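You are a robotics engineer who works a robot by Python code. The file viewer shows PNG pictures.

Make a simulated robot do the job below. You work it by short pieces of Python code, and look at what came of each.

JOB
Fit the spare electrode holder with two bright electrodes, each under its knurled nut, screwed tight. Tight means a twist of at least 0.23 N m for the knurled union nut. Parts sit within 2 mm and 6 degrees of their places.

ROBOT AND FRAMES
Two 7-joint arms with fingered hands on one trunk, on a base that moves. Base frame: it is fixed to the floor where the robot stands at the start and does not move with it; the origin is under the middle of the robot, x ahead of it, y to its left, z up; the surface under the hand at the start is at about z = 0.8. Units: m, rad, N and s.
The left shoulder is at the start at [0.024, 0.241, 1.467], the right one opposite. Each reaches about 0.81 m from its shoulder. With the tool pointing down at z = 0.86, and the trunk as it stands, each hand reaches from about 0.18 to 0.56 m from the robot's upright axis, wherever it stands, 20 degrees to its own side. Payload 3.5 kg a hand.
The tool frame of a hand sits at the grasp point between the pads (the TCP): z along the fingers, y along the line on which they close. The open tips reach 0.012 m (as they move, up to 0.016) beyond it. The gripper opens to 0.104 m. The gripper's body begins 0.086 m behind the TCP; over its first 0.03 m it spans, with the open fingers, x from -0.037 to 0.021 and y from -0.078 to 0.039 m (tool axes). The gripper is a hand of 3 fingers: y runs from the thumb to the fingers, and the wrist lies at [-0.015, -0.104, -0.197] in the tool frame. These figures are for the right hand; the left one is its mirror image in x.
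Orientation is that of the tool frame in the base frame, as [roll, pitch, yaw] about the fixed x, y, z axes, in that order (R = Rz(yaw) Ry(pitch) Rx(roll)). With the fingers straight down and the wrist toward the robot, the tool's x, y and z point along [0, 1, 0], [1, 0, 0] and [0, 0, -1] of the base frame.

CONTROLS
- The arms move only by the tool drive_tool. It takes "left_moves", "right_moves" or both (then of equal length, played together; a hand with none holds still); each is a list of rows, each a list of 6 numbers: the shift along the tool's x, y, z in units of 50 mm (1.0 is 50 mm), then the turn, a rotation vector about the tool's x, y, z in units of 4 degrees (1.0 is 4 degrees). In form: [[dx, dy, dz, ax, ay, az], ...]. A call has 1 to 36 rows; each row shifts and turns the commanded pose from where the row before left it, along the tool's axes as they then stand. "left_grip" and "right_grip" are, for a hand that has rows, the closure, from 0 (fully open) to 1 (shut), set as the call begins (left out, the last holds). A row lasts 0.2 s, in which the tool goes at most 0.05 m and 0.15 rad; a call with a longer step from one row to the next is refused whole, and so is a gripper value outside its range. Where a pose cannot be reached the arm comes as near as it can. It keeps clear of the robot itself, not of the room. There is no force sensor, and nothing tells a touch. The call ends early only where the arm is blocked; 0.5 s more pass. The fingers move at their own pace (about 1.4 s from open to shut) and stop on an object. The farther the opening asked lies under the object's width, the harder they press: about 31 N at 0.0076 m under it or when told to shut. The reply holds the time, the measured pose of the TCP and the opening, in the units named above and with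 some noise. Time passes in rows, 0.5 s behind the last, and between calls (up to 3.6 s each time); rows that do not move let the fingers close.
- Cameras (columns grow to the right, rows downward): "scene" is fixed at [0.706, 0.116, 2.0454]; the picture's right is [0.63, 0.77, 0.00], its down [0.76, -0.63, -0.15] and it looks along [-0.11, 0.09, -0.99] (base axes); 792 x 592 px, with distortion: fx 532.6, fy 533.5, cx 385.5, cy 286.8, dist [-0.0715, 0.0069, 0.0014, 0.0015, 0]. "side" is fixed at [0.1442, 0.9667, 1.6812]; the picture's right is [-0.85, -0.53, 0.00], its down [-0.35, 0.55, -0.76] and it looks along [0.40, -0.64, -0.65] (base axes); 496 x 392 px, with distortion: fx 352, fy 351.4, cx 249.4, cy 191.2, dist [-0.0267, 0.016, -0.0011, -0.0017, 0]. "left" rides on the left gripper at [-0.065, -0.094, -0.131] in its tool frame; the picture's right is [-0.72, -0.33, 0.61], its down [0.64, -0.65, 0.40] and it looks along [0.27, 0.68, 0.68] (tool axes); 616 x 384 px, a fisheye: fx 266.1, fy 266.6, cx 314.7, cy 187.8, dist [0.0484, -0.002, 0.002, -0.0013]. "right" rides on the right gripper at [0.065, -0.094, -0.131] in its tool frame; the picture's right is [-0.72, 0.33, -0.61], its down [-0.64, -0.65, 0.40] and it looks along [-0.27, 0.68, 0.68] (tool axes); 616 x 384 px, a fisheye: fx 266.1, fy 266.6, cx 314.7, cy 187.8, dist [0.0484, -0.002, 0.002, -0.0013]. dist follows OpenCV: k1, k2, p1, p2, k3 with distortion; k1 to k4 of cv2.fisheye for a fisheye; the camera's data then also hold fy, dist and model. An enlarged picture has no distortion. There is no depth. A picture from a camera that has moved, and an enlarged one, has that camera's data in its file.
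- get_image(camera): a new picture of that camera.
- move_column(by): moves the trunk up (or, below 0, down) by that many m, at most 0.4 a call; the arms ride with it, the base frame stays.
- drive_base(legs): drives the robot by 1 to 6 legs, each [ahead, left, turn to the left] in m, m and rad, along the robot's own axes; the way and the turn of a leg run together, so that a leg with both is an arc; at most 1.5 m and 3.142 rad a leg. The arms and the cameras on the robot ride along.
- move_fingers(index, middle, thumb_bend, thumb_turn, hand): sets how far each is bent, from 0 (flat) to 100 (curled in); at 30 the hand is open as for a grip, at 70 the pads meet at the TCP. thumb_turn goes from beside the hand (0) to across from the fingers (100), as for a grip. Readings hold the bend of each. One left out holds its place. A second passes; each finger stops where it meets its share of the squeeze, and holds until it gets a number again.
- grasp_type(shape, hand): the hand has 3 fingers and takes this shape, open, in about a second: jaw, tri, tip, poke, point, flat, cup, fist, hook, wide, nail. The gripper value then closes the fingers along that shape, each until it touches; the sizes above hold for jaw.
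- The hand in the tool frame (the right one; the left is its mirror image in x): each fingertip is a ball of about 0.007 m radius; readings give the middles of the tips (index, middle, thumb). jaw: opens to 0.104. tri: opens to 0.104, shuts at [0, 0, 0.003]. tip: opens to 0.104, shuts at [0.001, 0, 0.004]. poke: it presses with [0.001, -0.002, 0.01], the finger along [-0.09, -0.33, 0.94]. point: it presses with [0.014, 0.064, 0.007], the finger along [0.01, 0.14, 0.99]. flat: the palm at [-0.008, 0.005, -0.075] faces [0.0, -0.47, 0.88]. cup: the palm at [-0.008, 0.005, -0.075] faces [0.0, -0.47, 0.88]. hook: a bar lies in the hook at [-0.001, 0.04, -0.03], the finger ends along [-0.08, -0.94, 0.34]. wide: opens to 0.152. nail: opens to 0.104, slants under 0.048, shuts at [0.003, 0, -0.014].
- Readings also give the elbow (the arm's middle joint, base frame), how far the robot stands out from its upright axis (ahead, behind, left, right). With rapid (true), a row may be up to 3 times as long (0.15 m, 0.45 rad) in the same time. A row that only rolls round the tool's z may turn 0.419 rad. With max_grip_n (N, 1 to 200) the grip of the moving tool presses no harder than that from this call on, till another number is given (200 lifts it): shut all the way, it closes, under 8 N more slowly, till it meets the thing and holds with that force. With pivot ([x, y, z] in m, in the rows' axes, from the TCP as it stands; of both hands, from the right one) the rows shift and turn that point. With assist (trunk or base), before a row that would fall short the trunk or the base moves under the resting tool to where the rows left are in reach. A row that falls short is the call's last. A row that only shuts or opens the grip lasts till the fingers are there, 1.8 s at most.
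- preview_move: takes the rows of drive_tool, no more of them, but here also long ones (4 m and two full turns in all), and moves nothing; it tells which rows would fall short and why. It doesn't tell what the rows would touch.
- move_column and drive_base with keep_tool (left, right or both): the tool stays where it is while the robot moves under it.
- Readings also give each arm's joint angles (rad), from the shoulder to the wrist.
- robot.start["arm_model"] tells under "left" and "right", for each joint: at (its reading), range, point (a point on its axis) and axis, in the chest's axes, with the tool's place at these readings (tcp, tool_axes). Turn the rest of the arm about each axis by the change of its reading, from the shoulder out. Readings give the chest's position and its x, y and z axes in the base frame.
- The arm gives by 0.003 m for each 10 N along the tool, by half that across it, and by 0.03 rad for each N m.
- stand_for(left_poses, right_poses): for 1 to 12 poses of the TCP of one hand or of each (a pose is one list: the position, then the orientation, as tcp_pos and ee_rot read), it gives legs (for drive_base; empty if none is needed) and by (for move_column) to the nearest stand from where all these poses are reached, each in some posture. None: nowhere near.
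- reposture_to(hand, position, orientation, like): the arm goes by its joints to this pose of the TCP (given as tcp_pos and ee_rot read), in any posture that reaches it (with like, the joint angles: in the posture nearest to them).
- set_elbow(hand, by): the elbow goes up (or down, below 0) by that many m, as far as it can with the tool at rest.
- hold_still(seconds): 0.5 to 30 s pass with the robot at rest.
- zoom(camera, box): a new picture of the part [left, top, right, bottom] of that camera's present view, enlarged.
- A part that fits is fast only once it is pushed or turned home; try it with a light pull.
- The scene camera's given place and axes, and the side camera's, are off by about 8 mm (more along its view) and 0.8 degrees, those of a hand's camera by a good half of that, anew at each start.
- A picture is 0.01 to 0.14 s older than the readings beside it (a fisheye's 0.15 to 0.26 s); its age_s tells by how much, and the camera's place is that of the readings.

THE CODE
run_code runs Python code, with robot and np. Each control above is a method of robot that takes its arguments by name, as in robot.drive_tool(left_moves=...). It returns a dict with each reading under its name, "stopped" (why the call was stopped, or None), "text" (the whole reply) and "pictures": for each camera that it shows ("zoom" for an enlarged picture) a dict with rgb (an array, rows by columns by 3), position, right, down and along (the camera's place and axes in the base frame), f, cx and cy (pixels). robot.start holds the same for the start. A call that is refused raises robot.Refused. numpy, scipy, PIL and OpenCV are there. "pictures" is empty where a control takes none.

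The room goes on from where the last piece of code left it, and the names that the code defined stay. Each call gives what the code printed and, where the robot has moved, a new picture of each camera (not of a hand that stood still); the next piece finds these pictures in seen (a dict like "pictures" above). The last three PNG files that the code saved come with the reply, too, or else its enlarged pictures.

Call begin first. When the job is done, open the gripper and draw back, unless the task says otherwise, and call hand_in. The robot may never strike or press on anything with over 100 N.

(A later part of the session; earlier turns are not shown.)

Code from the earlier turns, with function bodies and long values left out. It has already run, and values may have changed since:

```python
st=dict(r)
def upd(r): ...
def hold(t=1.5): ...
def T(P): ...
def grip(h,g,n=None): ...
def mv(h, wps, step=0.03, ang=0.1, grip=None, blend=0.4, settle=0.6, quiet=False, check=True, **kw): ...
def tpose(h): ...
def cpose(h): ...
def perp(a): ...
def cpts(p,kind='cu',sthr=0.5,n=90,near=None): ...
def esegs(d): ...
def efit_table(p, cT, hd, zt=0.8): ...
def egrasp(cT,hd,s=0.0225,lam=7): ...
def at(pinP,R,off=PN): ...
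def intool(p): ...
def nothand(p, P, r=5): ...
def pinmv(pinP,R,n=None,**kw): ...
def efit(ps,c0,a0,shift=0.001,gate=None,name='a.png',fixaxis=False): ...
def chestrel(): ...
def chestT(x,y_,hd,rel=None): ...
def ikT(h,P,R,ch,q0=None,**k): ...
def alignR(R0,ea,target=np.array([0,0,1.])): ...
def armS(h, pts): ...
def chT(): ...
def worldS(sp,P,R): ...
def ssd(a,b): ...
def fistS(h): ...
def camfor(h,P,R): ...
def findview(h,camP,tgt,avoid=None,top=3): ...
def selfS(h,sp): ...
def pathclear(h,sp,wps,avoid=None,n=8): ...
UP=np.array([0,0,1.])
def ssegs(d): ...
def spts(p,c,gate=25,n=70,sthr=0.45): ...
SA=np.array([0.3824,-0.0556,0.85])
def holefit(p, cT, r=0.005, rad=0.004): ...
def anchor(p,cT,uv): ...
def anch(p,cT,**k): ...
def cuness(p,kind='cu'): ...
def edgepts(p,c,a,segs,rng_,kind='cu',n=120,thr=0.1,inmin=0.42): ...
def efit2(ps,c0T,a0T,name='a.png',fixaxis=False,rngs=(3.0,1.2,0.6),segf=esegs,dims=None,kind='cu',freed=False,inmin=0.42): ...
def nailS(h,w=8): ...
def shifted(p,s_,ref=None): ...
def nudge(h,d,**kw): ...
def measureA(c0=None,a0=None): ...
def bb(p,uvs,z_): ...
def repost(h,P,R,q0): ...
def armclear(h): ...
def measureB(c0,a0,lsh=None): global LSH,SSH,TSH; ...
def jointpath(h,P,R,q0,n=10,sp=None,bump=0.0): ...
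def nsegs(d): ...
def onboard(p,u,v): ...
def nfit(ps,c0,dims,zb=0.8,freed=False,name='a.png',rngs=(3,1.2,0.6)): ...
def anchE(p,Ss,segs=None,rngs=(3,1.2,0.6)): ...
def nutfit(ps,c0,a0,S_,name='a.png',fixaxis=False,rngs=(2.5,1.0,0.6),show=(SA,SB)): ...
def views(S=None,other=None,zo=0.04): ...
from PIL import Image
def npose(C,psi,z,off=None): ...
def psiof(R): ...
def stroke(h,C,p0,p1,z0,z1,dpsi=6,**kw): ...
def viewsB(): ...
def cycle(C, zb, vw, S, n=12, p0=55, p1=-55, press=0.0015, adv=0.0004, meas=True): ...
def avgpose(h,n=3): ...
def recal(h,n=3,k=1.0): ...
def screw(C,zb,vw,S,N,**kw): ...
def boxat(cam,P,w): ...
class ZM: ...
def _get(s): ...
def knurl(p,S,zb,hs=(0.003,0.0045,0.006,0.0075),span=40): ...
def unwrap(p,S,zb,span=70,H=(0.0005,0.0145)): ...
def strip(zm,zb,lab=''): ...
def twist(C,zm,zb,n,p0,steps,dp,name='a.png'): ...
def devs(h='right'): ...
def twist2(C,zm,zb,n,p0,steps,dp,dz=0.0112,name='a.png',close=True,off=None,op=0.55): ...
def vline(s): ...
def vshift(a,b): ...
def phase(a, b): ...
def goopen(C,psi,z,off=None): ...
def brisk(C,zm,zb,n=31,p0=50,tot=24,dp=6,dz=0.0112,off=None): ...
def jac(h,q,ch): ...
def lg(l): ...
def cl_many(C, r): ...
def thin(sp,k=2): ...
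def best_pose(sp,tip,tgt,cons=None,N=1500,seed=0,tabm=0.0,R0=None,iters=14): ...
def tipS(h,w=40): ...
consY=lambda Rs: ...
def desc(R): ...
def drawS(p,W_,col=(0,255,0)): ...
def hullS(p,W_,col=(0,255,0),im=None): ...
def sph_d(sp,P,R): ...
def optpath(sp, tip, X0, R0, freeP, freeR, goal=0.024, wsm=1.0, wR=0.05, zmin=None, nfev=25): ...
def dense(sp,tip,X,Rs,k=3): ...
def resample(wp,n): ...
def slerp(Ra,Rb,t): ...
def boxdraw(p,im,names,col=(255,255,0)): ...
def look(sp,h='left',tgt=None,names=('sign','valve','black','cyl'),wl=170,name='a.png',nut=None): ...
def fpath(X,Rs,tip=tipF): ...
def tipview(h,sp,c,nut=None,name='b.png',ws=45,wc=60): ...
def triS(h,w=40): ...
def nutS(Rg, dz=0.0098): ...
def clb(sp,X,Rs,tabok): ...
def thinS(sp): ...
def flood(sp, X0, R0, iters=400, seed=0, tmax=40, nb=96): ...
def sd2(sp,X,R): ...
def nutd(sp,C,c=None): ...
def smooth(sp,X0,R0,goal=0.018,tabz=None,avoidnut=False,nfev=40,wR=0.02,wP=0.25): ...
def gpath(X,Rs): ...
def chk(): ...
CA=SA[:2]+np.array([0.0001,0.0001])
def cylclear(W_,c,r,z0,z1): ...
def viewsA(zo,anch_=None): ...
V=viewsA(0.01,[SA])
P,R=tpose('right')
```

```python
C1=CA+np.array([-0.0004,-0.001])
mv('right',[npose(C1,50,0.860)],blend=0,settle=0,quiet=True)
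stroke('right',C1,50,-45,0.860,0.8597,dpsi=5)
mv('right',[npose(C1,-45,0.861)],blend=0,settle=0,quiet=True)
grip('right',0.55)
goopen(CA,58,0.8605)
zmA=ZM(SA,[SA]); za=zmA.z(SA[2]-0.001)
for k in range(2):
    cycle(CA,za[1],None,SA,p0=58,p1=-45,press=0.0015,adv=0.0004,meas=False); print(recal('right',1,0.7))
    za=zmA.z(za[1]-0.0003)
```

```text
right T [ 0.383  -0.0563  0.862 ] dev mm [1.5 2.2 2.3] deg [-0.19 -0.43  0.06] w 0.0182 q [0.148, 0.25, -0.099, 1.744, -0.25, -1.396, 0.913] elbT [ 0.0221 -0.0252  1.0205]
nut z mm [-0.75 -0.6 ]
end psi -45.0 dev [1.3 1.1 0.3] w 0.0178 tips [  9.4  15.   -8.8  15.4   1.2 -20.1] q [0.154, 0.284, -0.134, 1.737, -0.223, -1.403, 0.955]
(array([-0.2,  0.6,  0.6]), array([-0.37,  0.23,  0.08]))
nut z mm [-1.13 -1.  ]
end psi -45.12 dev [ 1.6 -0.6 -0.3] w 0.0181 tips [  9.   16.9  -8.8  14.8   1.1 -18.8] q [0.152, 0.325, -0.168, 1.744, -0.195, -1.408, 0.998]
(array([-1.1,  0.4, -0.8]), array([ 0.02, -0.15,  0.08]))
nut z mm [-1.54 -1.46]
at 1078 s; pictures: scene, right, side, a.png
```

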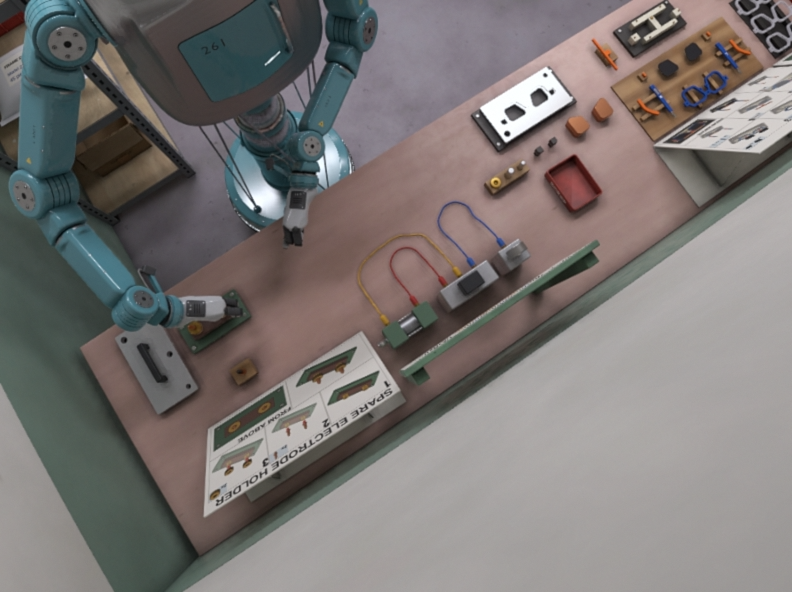

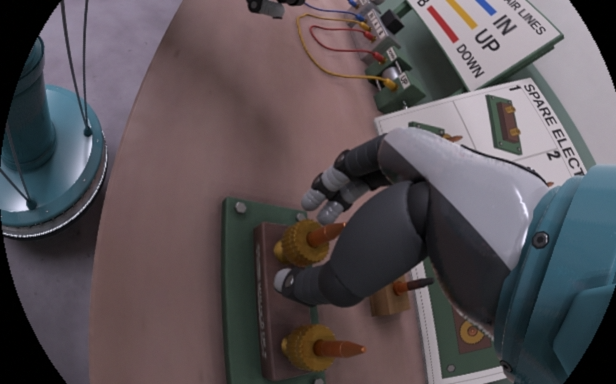

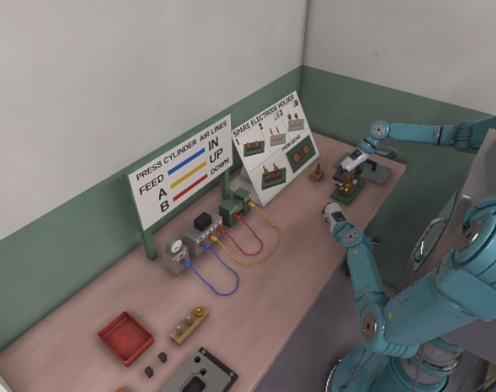

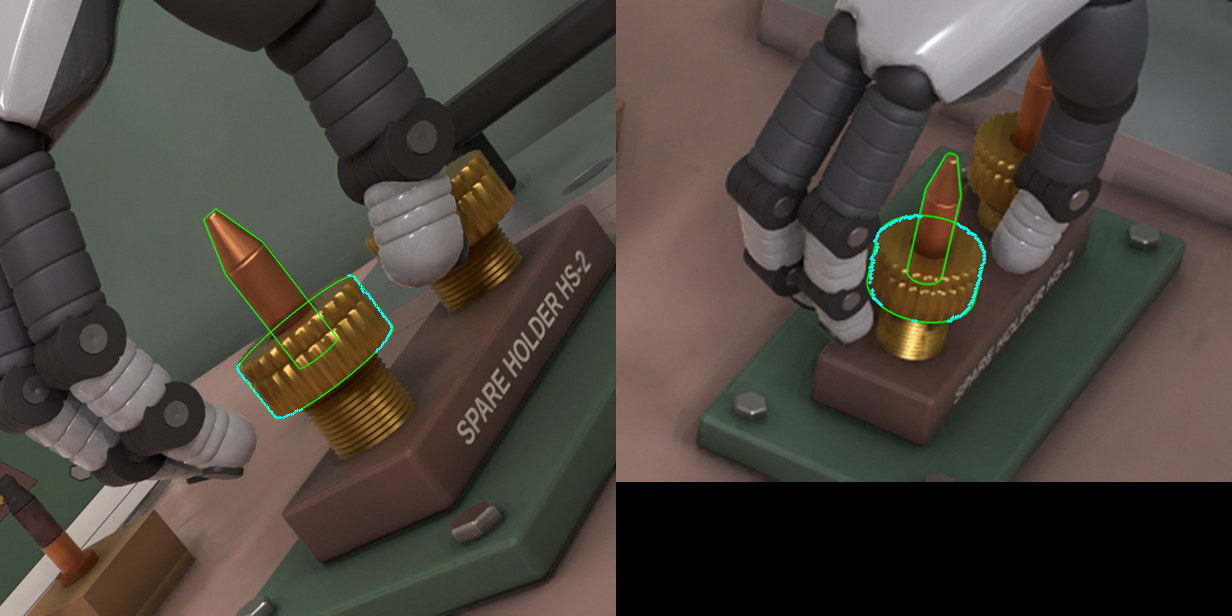

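```python
def run(N):
    global za
    for k in range(N):
        if st['right_joint angles'][2]<-0.5:
            upd(robot.set_elbow(hand='right',by=-0.035)); hold(0.5); recal('right',1,0.8)
        cycle(CA,za[1],None,SA,p0=58,p1=-45,press=0.0005,adv=0.00043,meas=False); recal('right',1,0.7)
        z1=zmA.z(za[1]-0.0003); d=(za-z1).mean(); za=z1
        if d<0.00028: print('slowed',d); break
run(6)
```

```text
end psi -44.71 dev [-2.   0.   0.3] w 0.0204 tips [  8.1  16.8  -8.6  13.1   1.2 -18.3] q [0.138, 0.197, -0.045, 1.744, -0.276, -1.377, 0.85]
nut z mm [-1.92 -1.81]
end psi -45.29 dev [ 0.7 -0.   1.9] w 0.0201 tips [  9.9  17.   -7.9  16.2   0.4 -18.2] q [0.147, 0.223, -0.072, 1.742, -0.262, -1.393, 0.887]
nut z mm [-2.35 -2.24]
end psi -45.23 dev [2.1 1.1 1.3] w 0.0208 tips [  8.9  15.4  -7.8  15.4   0.6 -18.7] q [0.15, 0.26, -0.112, 1.744, -0.239, -1.403, 0.929]
nut z mm [-2.78 -2.74]
end psi -44.94 dev [ 0.8 -0.   0.2] w 0.018 tips [ 10.   16.8  -8.   15.3   0.1 -19. ] q [0.152, 0.3, -0.145, 1.742, -0.211, -1.41, 0.965]
nut z mm [-3.18 -3.21]
end psi -45.23 dev [-0.3 -0.7 -0.6] w 0.0199 tips [  9.   17.1  -8.   15.4   1.  -18. ] q [0.155, 0.33, -0.175, 1.735, -0.194, -1.412, 1.004]
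nut z mm [-3.64 -3.55]
end psi -45.06 dev [1.8 1.2 1.8] w 0.0194 tips [  8.8  15.5  -8.8  16.6   1.9 -18.7] q [0.143, 0.194, -0.045, 1.74, -0.283, -1.379, 0.857]
nut z mm [-4.06 -4.  ]
at 1163 s; pictures: scene, side, a.png
```

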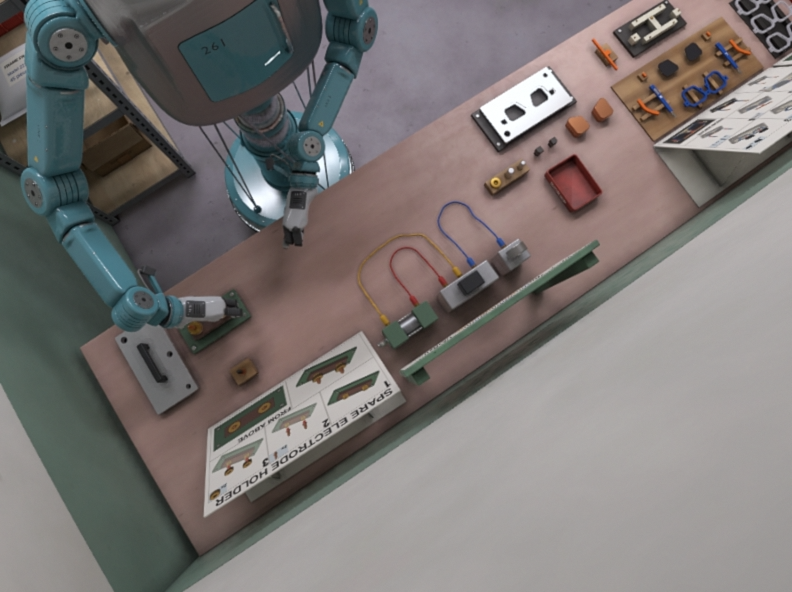

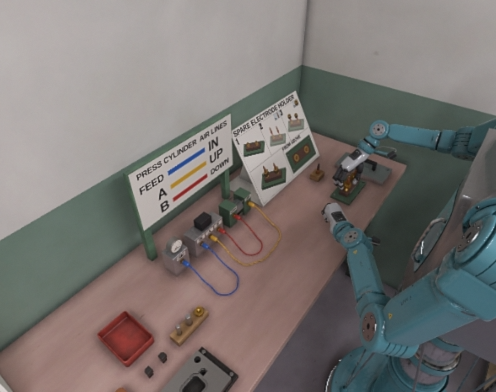

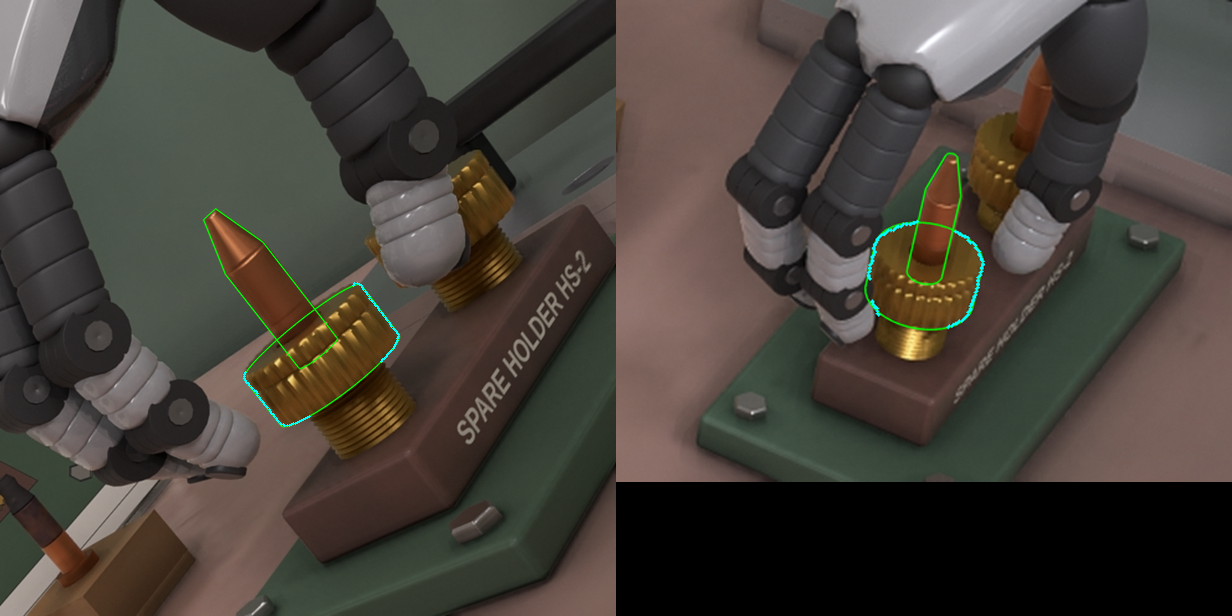

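```python
run(7)
```

```text
end psi -45.11 dev [1.8 0.7 1.3] w 0.0186 tips [  9.8  14.8  -7.8  17.1   0.6 -19.9] q [0.147, 0.23, -0.084, 1.731, -0.26, -1.388, 0.899]
nut z mm [-4.45 -4.5 ]
end psi -44.94 dev [-0.  -1.4  0.7] w 0.0184 tips [  9.4  16.1  -9.1  15.8   1.9 -19.1] q [0.141, 0.25, -0.094, 1.738, -0.243, -1.384, 0.916]
nut z mm [-4.89 -4.89]
end psi -45.06 dev [ 0.3 -0.1  0.6] w 0.0175 tips [ 10.2  16.1  -7.7  16.2   0.8 -18.5] q [0.143, 0.283, -0.129, 1.735, -0.229, -1.388, 0.956]
nut z mm [-5.33 -5.31]
end psi -44.71 dev [2.4 1.9 1.3] w 0.0195 tips [  9.   13.4  -9.7  15.4   0.8 -20. ] q [0.157, 0.323, -0.171, 1.731, -0.195, -1.398, 0.997]
nut z mm [-5.72 -5.76]
end psi -45.06 dev [-0.2 -0.3  0.9] w 0.0187 tips [  9.3  17.1  -8.9  14.9  -0.1 -19.1] q [0.161, 0.356, -0.204, 1.731, -0.18, -1.408, 1.035]
nut z mm [-6.21 -6.18]
end psi -45.29 dev [-3.1 -2.   1. ] w 0.0179 tips [  8.5  18.5  -9.3  13.1  -0.4 -17.3] q [0.14, 0.23, -0.079, 1.733, -0.265, -1.388, 0.894]
nut z mm [-6.33 -6.3 ]
slowed 0.0001188762629664164
at 1246 s; pictures: scene, right, side, a.png
```

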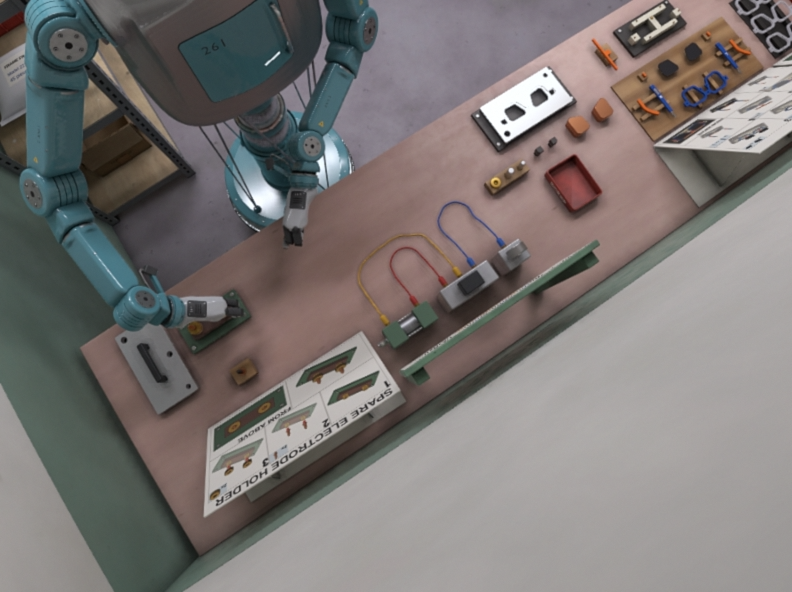

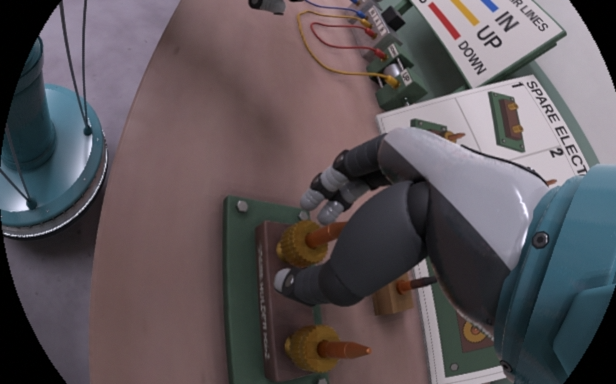

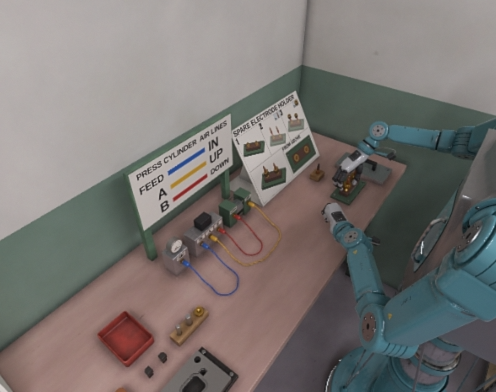

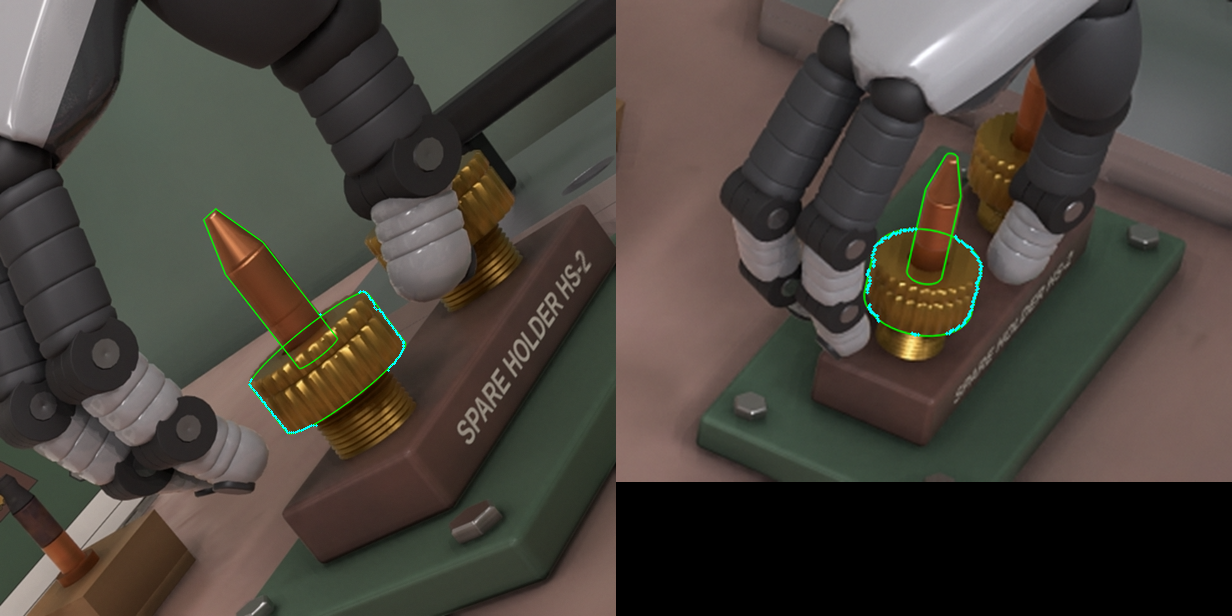

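```python
def twist3(C,zm,zb,n,p0,steps,dp,dz=0.0112,name='a.png',off=None,wait=1.0):
    z=zb+dz
    goopen(C,p0,z,off); S_=[strip(zm,zb,'open')]; cum=0
    def lg(l):
        nonlocal cum
        S_.append(strip(zm,zb,str(l))); ph,cc=phase(S_[-2],S_[-1]); cum+=ph
        print(l,np.round(devs(),2),np.round(np.array(st['right_fingertips'])[:,:2].ravel()*1000,1),'nut',round(cum,1),cc)
    print('open',np.round(devs(),2))
    grip('right',1.0,n); hold(wait); lg('grip')
    for k in range(1,steps+1):
        ft=np.array(st['right_fingertips'])
        if np.abs(devs()[:2]).max()>4.5 or ft[2,1]>-0.015 or min(ft[0,1],ft[1,1])<0.009: print('let go'); break
        mv('right',[npose(C,p0-dp*k,z,off)],blend=0,quiet=True,settle=0); lg(dp*k)
    grip('right',0.55); hold(0.5); lg('open')
    print('total phase',phase(S_[0],S_[-1]))
    if name: Image.fromarray(np.vstack(S_)).resize((1400,80*len(S_))).save(name)
    return S_
TA1=twist3(CA,zmA,za[0],31,55,10,3,off=np.array([0.002,-0.001,0])); goopen(CA,58,za[0]+0.0112); zmA.z(za[1],None)
```

```text
open [-0.04  0.53 -0.43  0.09  0.    0.08]
grip [-0.9  -0.18  0.07  0.09  0.06  0.25] [  7.8  16.8  -9.3  12.6  -0.3 -19.4] nut 0.6 0.95
3 [-1.84 -0.07 -0.13 -0.09 -0.06  0.17] [ 11.3  15.4  -8.2  13.7   0.2 -18. ] nut -1.3 0.99
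6 [-1.59 -0.94  1.07 -0.21  0.06  0.09] [ 10.9  14.4  -8.2  13.7  -1.  -17.4] nut -1.3 0.98
9 [-1.45 -0.9   0.97 -0.03  0.29 -0.1 ] [ 10.9  14.4  -7.2  14.2  -2.4 -17.8] nut -1.8 0.99
12 [-1.26 -0.95  0.97 -0.26  0.12 -0.35] [ 10.9  14.4  -6.3  14.5  -2.4 -17.8] nut -1.2 0.99
15 [-1.74 -0.27  0.17  0.26  0.06 -0.08] [  8.7  15.6  -9.   12.6  -2.4 -17.8] nut 1.0 0.99
18 [-2.33 -0.   -0.03  0.21  0.23 -0.22] [  8.7  15.6  -9.7  12.3  -2.4 -17.8] nut 3.7 0.99
21 [-5.99  0.32 -0.13  0.03 -0.23 -0.01] [ 14.   15.4 -10.1   6.5   0.5 -17. ] nut 4.5 1.0
let go
open [-0.15  0.73 -0.73 -0.03  0.06  0.05] [  9.2  29.7  -8.6  30.7   0.3 -32.1] nut 3.3 0.99
total phase (np.float64(3.2), np.float64(0.98))
nut z mm [-6.38 -6.34]
at 1262 s; pictures: scene, side, a.png
```

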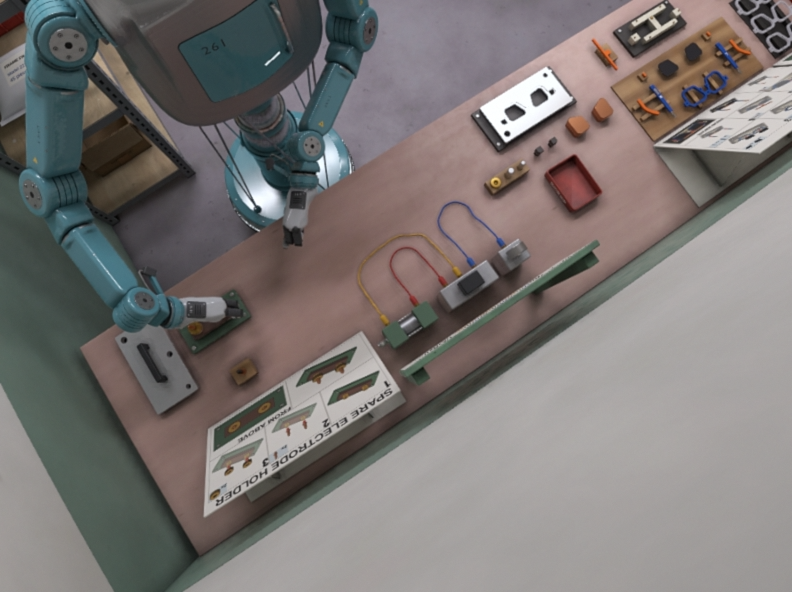

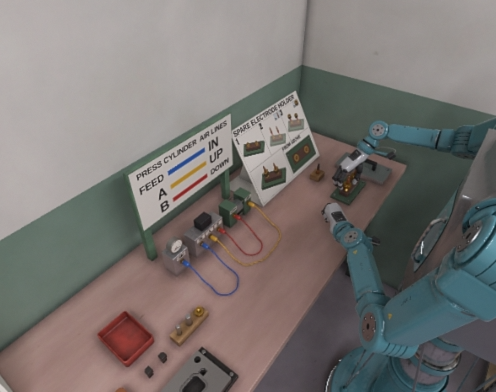

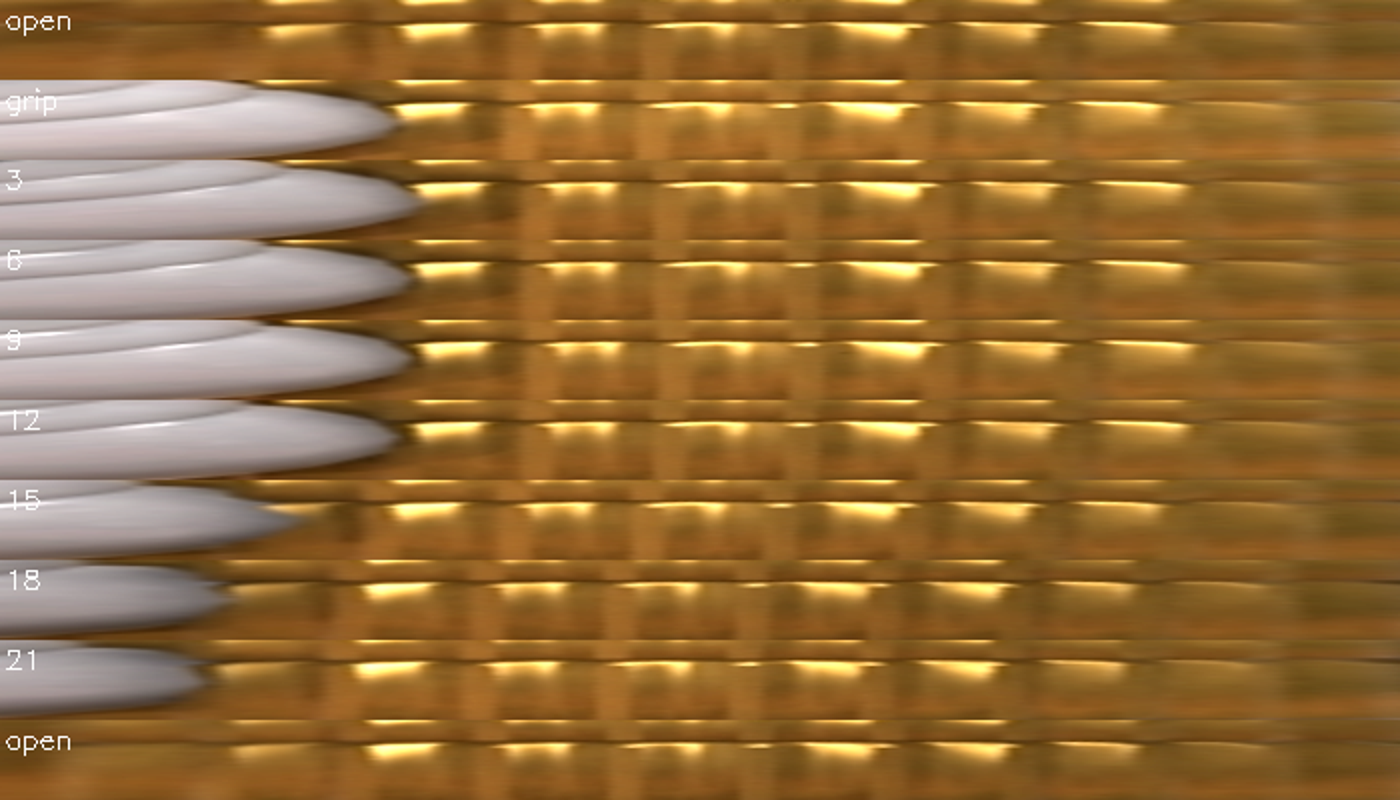

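```python
TA2=twist3(CA,zmA,za[0],31,55,12,3,off=np.array([0.0003,-0.001,0])); goopen(CA,58,za[0]+0.0112); zmA.z(za[1],None)
```

```text
open [-0.31  0.38  0.87  0.15  0.17 -0.04]
grip [-0.27 -0.04  1.27  0.09  0.23 -0.1 ] [  9.6  13.4  -8.4  12.8   0.4 -19.8] nut 0.1 0.78
3 [-0.8   0.39  1.37 -0.38  0.06  0.11] [ 10.4  13.9  -9.2  14.1  -1.5 -19.6] nut 0.4 0.87
6 [-1.01  0.45  1.37 -0.38 -0.11  0.03] [  8.6  14.7  -9.2  14.1  -2.2 -20.5] nut 0.8 0.87
9 [-3.56  2.6   1.47 -0.26 -0.69  0.47] [ 10.5  14.   -5.5  14.1  -0.3 -19.9] nut -1.8 0.86
12 [-2.11  1.37  1.17 -0.15 -0.4   0.17] [  9.1  13.9  -5.   13.3  -1.9 -20.6] nut -0.5 0.99
15 [-1.1   1.63  0.97 -0.03  0.   -0.08] [  7.9  14.6  -7.7  12.2  -2.5 -20.5] nut 0.7 1.0
18 [-4.05  1.16  1.27 -0.15 -0.11 -0.33] [  9.8  14.4  -9.5  11.2  -1.5 -18.9] nut 3.9 0.98
21 [-6.47  1.    0.57 -0.26 -0.69 -0.24] [  9.2  14.2  -5.3  12.2   0.1 -20.5] nut 1.9 0.98
let go
open [-0.89  0.46 -0.83 -0.09 -0.17 -0.01] [  7.9  30.7  -7.5  30.8   1.8 -32.7] nut 2.1 0.98
total phase (np.float64(1.6), np.float64(0.98))
nut z mm [-6.38 -6.32]
at 1278 s; pictures: scene, side, a.png
```

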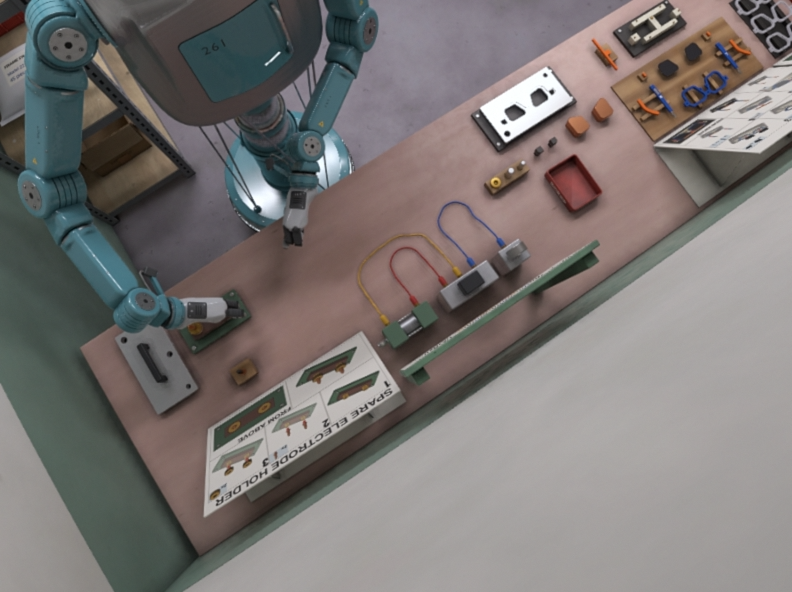

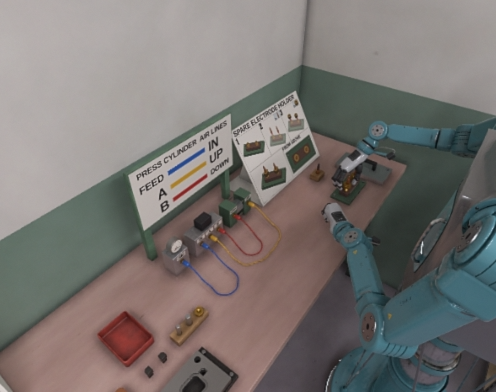

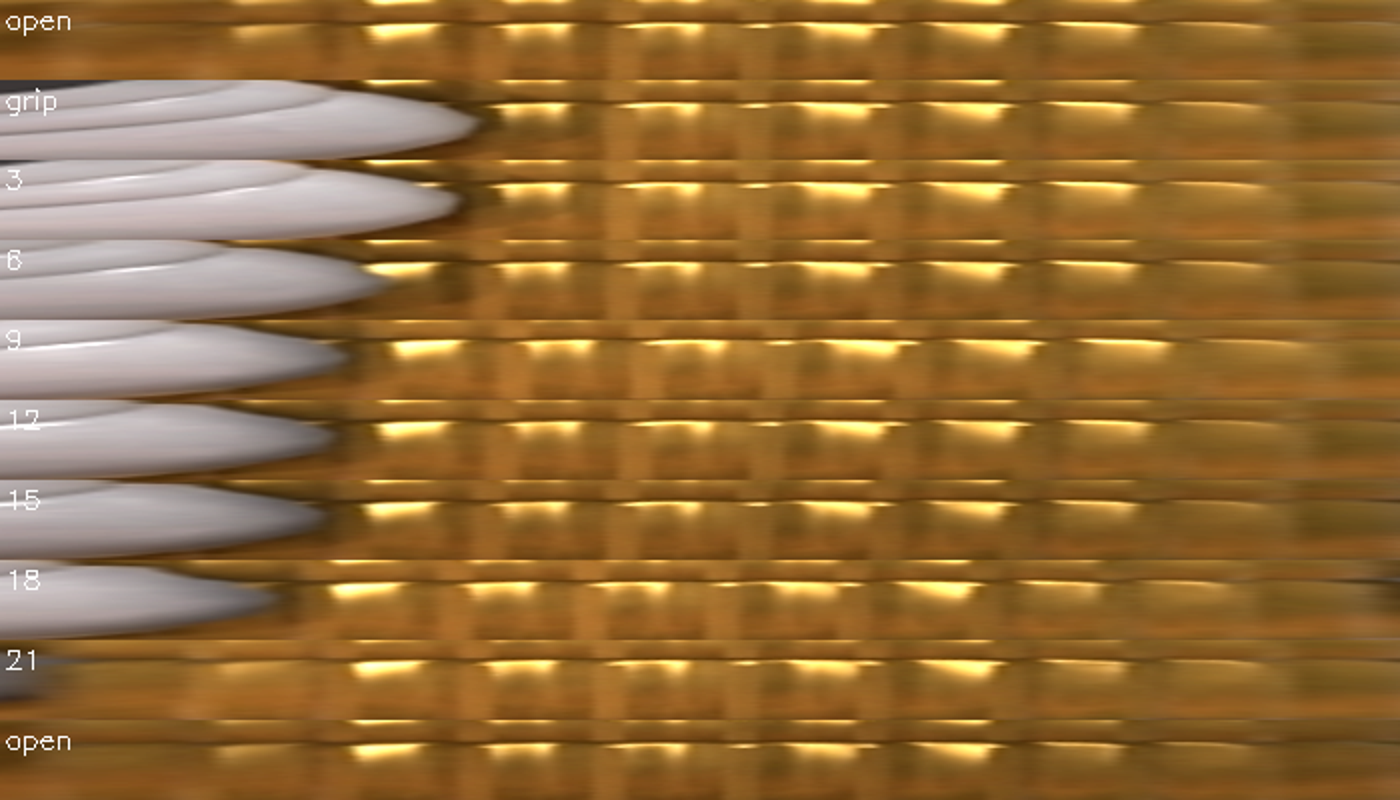

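```python
def twist4(C,zm,zb,n,p0,steps,dp,dz=0.0112,name='a.png',off=np.array([0.001,-0.001,0]),gain=0.8,wait=1.0,lead=0.0):
    z=zb+dz
    goopen(C,p0,z,off); hold(0.5); S_=[strip(zm,zb,'open')]; cum=0; corr=np.zeros(2)
    d0=devs()[:2]*0.5
    def lg(l,psi):
        nonlocal cum
        S_.append(strip(zm,zb,str(l))); ph,cc=phase(S_[-2],S_[-1]); cum+=ph
        Pn,Rn=npose(C,psi,z,off); e=((tpose('right')[0]-Pn)@Rn*1000)[:2]-d0
        print(l,'e',np.round(e,1),'dev',np.round(devs(),2),np.round(np.array(st['right_fingertips'])[:,:2].ravel()*1000,1),'nut',round(cum,1),cc)
        return e
    grip('right',1.0,n); hold(wait); e=lg('grip',p0)
    for k in range(1,steps+1):
        ft=np.array(st['right_fingertips'])
        if np.abs(e).max()>4.5 or ft[2,1]>-0.015 or min(ft[0,1],ft[1,1])<0.008: print('let go'); break
        corr[0]=np.clip(corr[0]-gain*e[0]+lead,-4,4)
        Pn,Rn=npose(C,p0-dp*k,z,off)
        mv('right',[(Pn+Rn@np.r_[corr*1e-3,0],Rn)],blend=0,quiet=True,settle=0); e=lg(dp*k,p0-dp*k)
    grip('right',0.55); hold(0.5); lg('open',psiof(cpose('right')[1]))
    print('total phase',phase(S_[0],S_[-1]))
    if name: Image.fromarray(np.vstack(S_)).resize((1400,60*len(S_))).save(name)
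    return S_
TA3=twist4(CA,zmA,za[0],31,58,13,3); goopen(CA,58,za[0]+0.0112); zmA.z(za[1],None)
```

```text
grip e [1.2 0.1] dev [ 1.62 -0.25  1.07 -0.21  0.29 -0.07] [  8.2  13.7 -10.3  16.1   0.3 -17.8] nut 0.7 0.77
3 e [1.3 0.3] dev [ 2.67 -0.07  1.27  0.15  0.11 -0.21] [  8.2  13.7 -10.3  16.1  -0.9 -18.5] nut 2.6 0.91
6 e [1.4 0.2] dev [ 3.82 -0.17  1.27  0.26  0.29 -0.52] [  8.2  13.7 -10.3  16.1  -2.1 -18.3] nut 2.6 0.99
9 e [1.4 0.1] dev [ 4.92 -0.29  1.27  0.26  0.23 -0.42] [  9.5  14.1 -10.3  16.1  -3.3 -17.8] nut 3.3 0.98
12 e [1.6 0.1] dev [ 5.98 -0.34  1.47  0.26  0.17 -0.67] [  9.5  14.1 -10.1  15.7  -3.3 -17.8] nut 3.7 0.98
15 e [ 1.8 -0.7] dev [ 6.21 -1.13  1.07  0.15  0.23 -0.64] [  7.9  14.6 -10.1  15.7  -4.  -18.7] nut 4.3 0.96
18 e [ 1.4 -0.7] dev [ 5.86 -1.06  0.97  0.09  0.29 -0.83] [  7.9  14.6 -10.1  15.7  -2.8 -18.3] nut 5.6 0.99
21 e [ 1.5 -0.7] dev [ 5.94 -1.05  1.07 -0.2   0.23 -0.68] [  7.9  14.6 -10.1  15.7  -2.8 -18.3] nut 10.5 0.97
24 e [ 1.3 -0.6] dev [ 5.75 -0.98  0.97 -0.09  0.4  -0.7 ] [  7.9  14.6 -10.1  15.7  -3.2 -18.3] nut 12.6 0.99
27 e [2.1 0.4] dev [ 6.57  0.05  1.87 -0.03  0.4  -1.06] [  7.9  14.6  -9.9  15.6  -2.  -18.5] nut 15.2 0.99
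30 e [2.2 0.5] dev [ 6.58  0.06  1.87  0.44  0.05 -0.91] [  9.4  13.7  -9.9  15.6  -2.  -18.5] nut 19.2 0.97
33 e [-3.8 -0.1] dev [ 0.64 -0.53  1.37  0.03 -0.11 -0.53] [  5.5  16.9  -9.3  11.5   2.5 -17.3] nut 20.6 0.98
36 e [-5.6  0.1] dev [-4.25 -0.26  2.47 -0.09 -0.63 -0.27] [  6.   17.5  -8.3  13.    1.6 -18.6] nut 20.9 1.0
let go
open e [1.  0.3] dev [ 2.39 -0.08  1.17 -0.03 -0.29 -0.15] [  8.1  30.4  -8.5  31.1  -0.2 -30.4] nut 20.2 0.99
total phase (np.float64(6.6), np.float64(0.93))
nut z mm [-6.44 -6.41]
at 1295 s; pictures: scene, side, a.png
```

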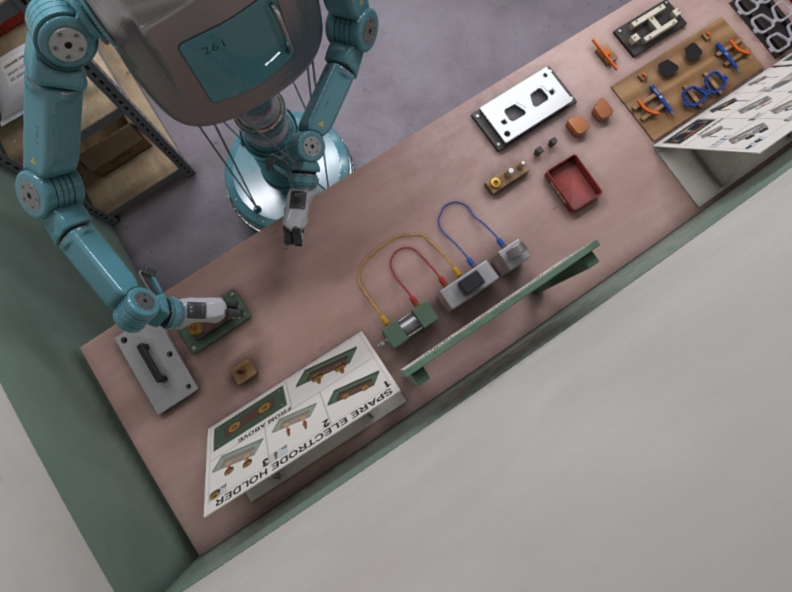

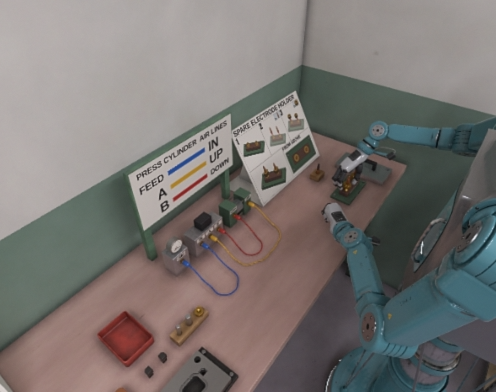

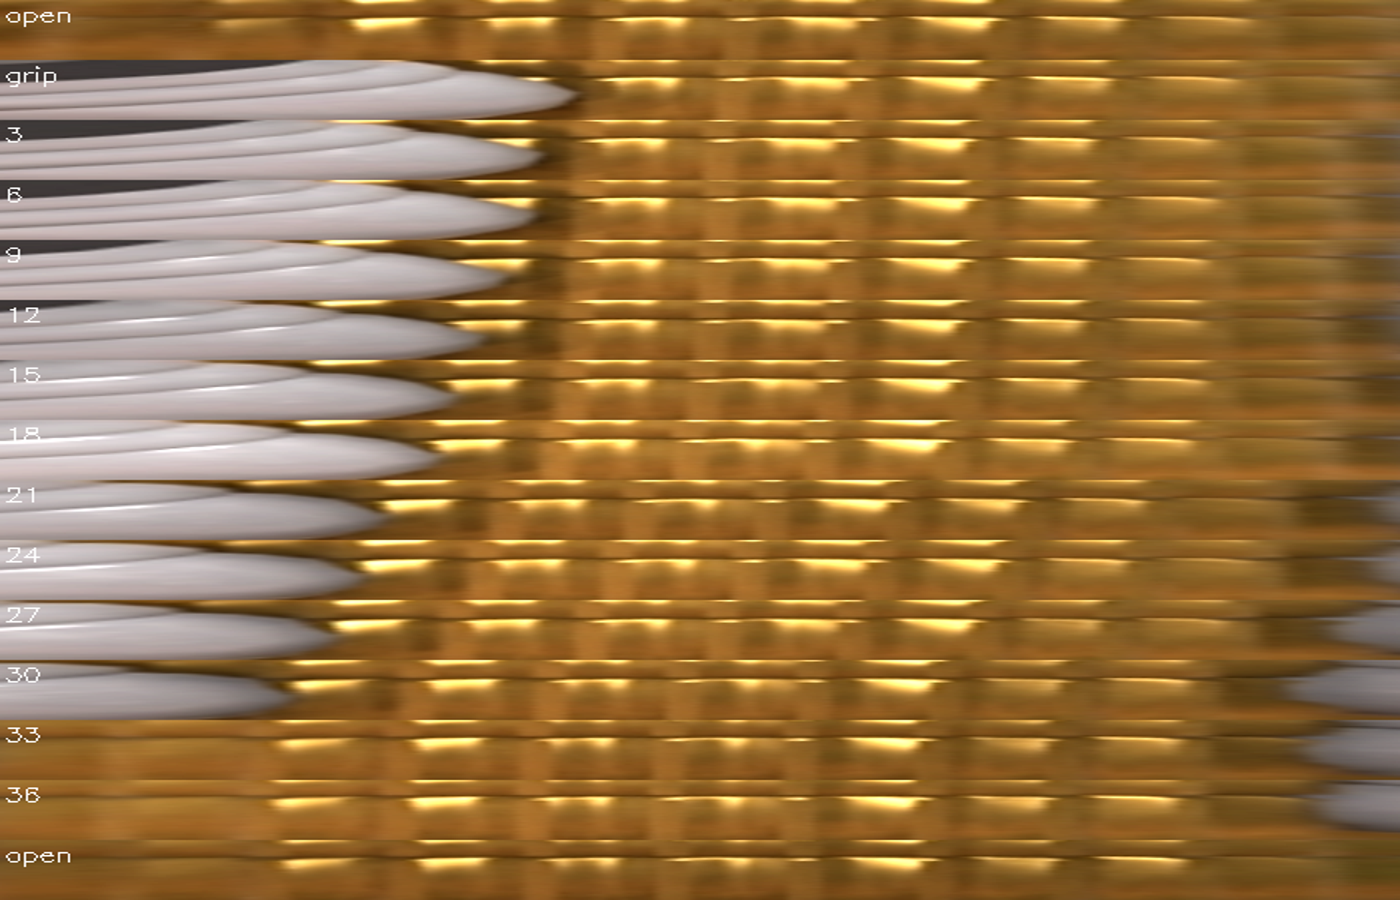

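```python
def twist5(C,zm,zb,n,p0,steps,dp,dz=0.0112,name='a.png',off=np.array([-0.0012,-0.001,0]),pre=5.0,ramp=4,wait=1.0):
    z=zb+dz
    goopen(C,p0,z,off); goopen(C,p0,z,off); S_=[strip(zm,zb,'open')]; cum=0
    def lg(l,psi):
        nonlocal cum
        S_.append(strip(zm,zb,str(l))); ph,cc=phase(S_[-2],S_[-1]); cum+=ph
        Pn,Rn=npose(C,psi,z,off); e=((tpose('right')[0]-Pn)@Rn*1000)[:2]
        print(l,'e',np.round(e,1),'dev',np.round(devs(),2),np.round(np.array(st['right_fingertips'])[:,:2].ravel()*1000,1),'nut',round(cum,1),cc)
        return e
    grip('right',1.0,n); hold(wait); e=lg('grip',p0)
    for k in range(1,steps+1):
        ft=np.array(st['right_fingertips'])
        if np.abs(e).max()>3.8 or ft[2,1]>-0.015 or min(ft[0,1],ft[1,1])<0.008: print('let go'); break
        Pn,Rn=npose(C,p0-dp*k,z,off)
        mv('right',[(Pn+Rn@np.r_[-pre*min(k/ramp,1)*1e-3,0,0],Rn)],blend=0,quiet=True,settle=0); e=lg(dp*k,p0-dp*k)
    psi=psiof(cpose('right')[1])
    mv('right',[npose(C,psi,z,off)],blend=0,quiet=True,settle=0,grip=0.55); hold(0.8); lg('open',psi)
    print('total phase',phase(S_[0],S_[-1]))
    if name: Image.fromarray(np.vstack(S_)).resize((1400,60*len(S_))).save(name)
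    return S_
upd(robot.set_elbow(hand='right',by=-0.025)); hold(0.5)
TA4=twist5(CA,zmA,za[0],31,58,12,3); goopen(CA,58,za[0]+0.0112); zmA.z(za[1],None)
```

```text
grip e [1.7 0. ] dev [ 1.74  0.01  1.17  0.03 -0.   -0.25] [  8.1  11.5  -9.1  15.2   1.5 -18.9] nut 0.6 0.54
3 e [0.1 0.8] dev [ 1.32  0.77  0.97 -0.32 -0.    0.02] [ 10.4  10.8  -7.7  14.8   1.5 -18.9] nut 0.5 0.96
6 e [1.  0.7] dev [ 3.51  0.73  0.27 -0.26  0.17 -0.12] [  8.1  11.5  -7.7  14.8   1.1 -19.7] nut 1.1 0.37
9 e [1.2 0.8] dev [ 4.92  0.82  0.37 -0.09  0.29 -0.37] [  8.1  11.5  -6.9  15.2  -0.1 -19.6] nut 2.4 0.89
12 e [1.2 0.6] dev [ 6.19  0.63  0.47  0.04  0.34 -0.5 ] [  7.1  10.4  -6.7  16.1  -1.  -19.5] nut 2.3 0.97
15 e [1.5 0.3] dev [ 6.53  0.33  0.47 -0.15  0.29 -0.52] [  9.5  11.3 -10.9  16.3  -1.8 -18.7] nut 1.9 0.95
18 e [1.5 0.3] dev [ 6.48  0.35  0.47 -0.09  0.46 -0.6 ] [  9.5  11.3  -9.8  16.2  -3.2 -19.4] nut 2.2 0.97
21 e [0.3 0.6] dev [ 5.26  0.57  0.67 -0.15  0.17 -0.16] [  9.5  11.3  -4.   15.7  -2.2 -18.9] nut -0.2 0.58
24 e [ 1.2 -1.2] dev [ 6.18 -1.21  1.97 -0.09  0.4  -0.58] [  9.6  11.7 -13.7  12.9  -2.1 -18.6] nut 0.6 1.0
27 e [-2.9  0.1] dev [ 2.1   0.12  1.27 -0.09 -0.23 -0.72] [ 11.1  14.8 -12.3  12.8   0.  -17.7] nut 2.1 0.94
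30 e [-1.6 -0.4] dev [ 3.38 -0.36  0.17 -0.32 -0.11 -0.8 ] [  8.6  15.9 -11.1  12.7  -1.  -19.3] nut 1.2 0.94
33 e [-3.6  0.1] dev [ 1.44  0.11  0.97 -0.15 -0.11 -0.19] [  6.1  16.3 -11.1  12.7  -1.  -19.3] nut 0.1 0.99
36 e [-3.3  0.1] dev [ 1.66  0.07  0.87 -0.15 -0.17 -0.55] [  6.1  16.3 -11.1  12.7  -1.  -19.3] nut 0.1 1.0
open e [ 2.  -0.7] dev [ 2.02 -0.68 -1.33  0.03  0.11 -0.04] [  8.4  30.5  -9.2  31.1  -0.9 -31.6] nut 0.8 0.99
total phase (np.float64(0.2), np.float64(0.96))
nut z mm [-6.37 -6.39]
at 1314 s; pictures: scene, side, a.png
```

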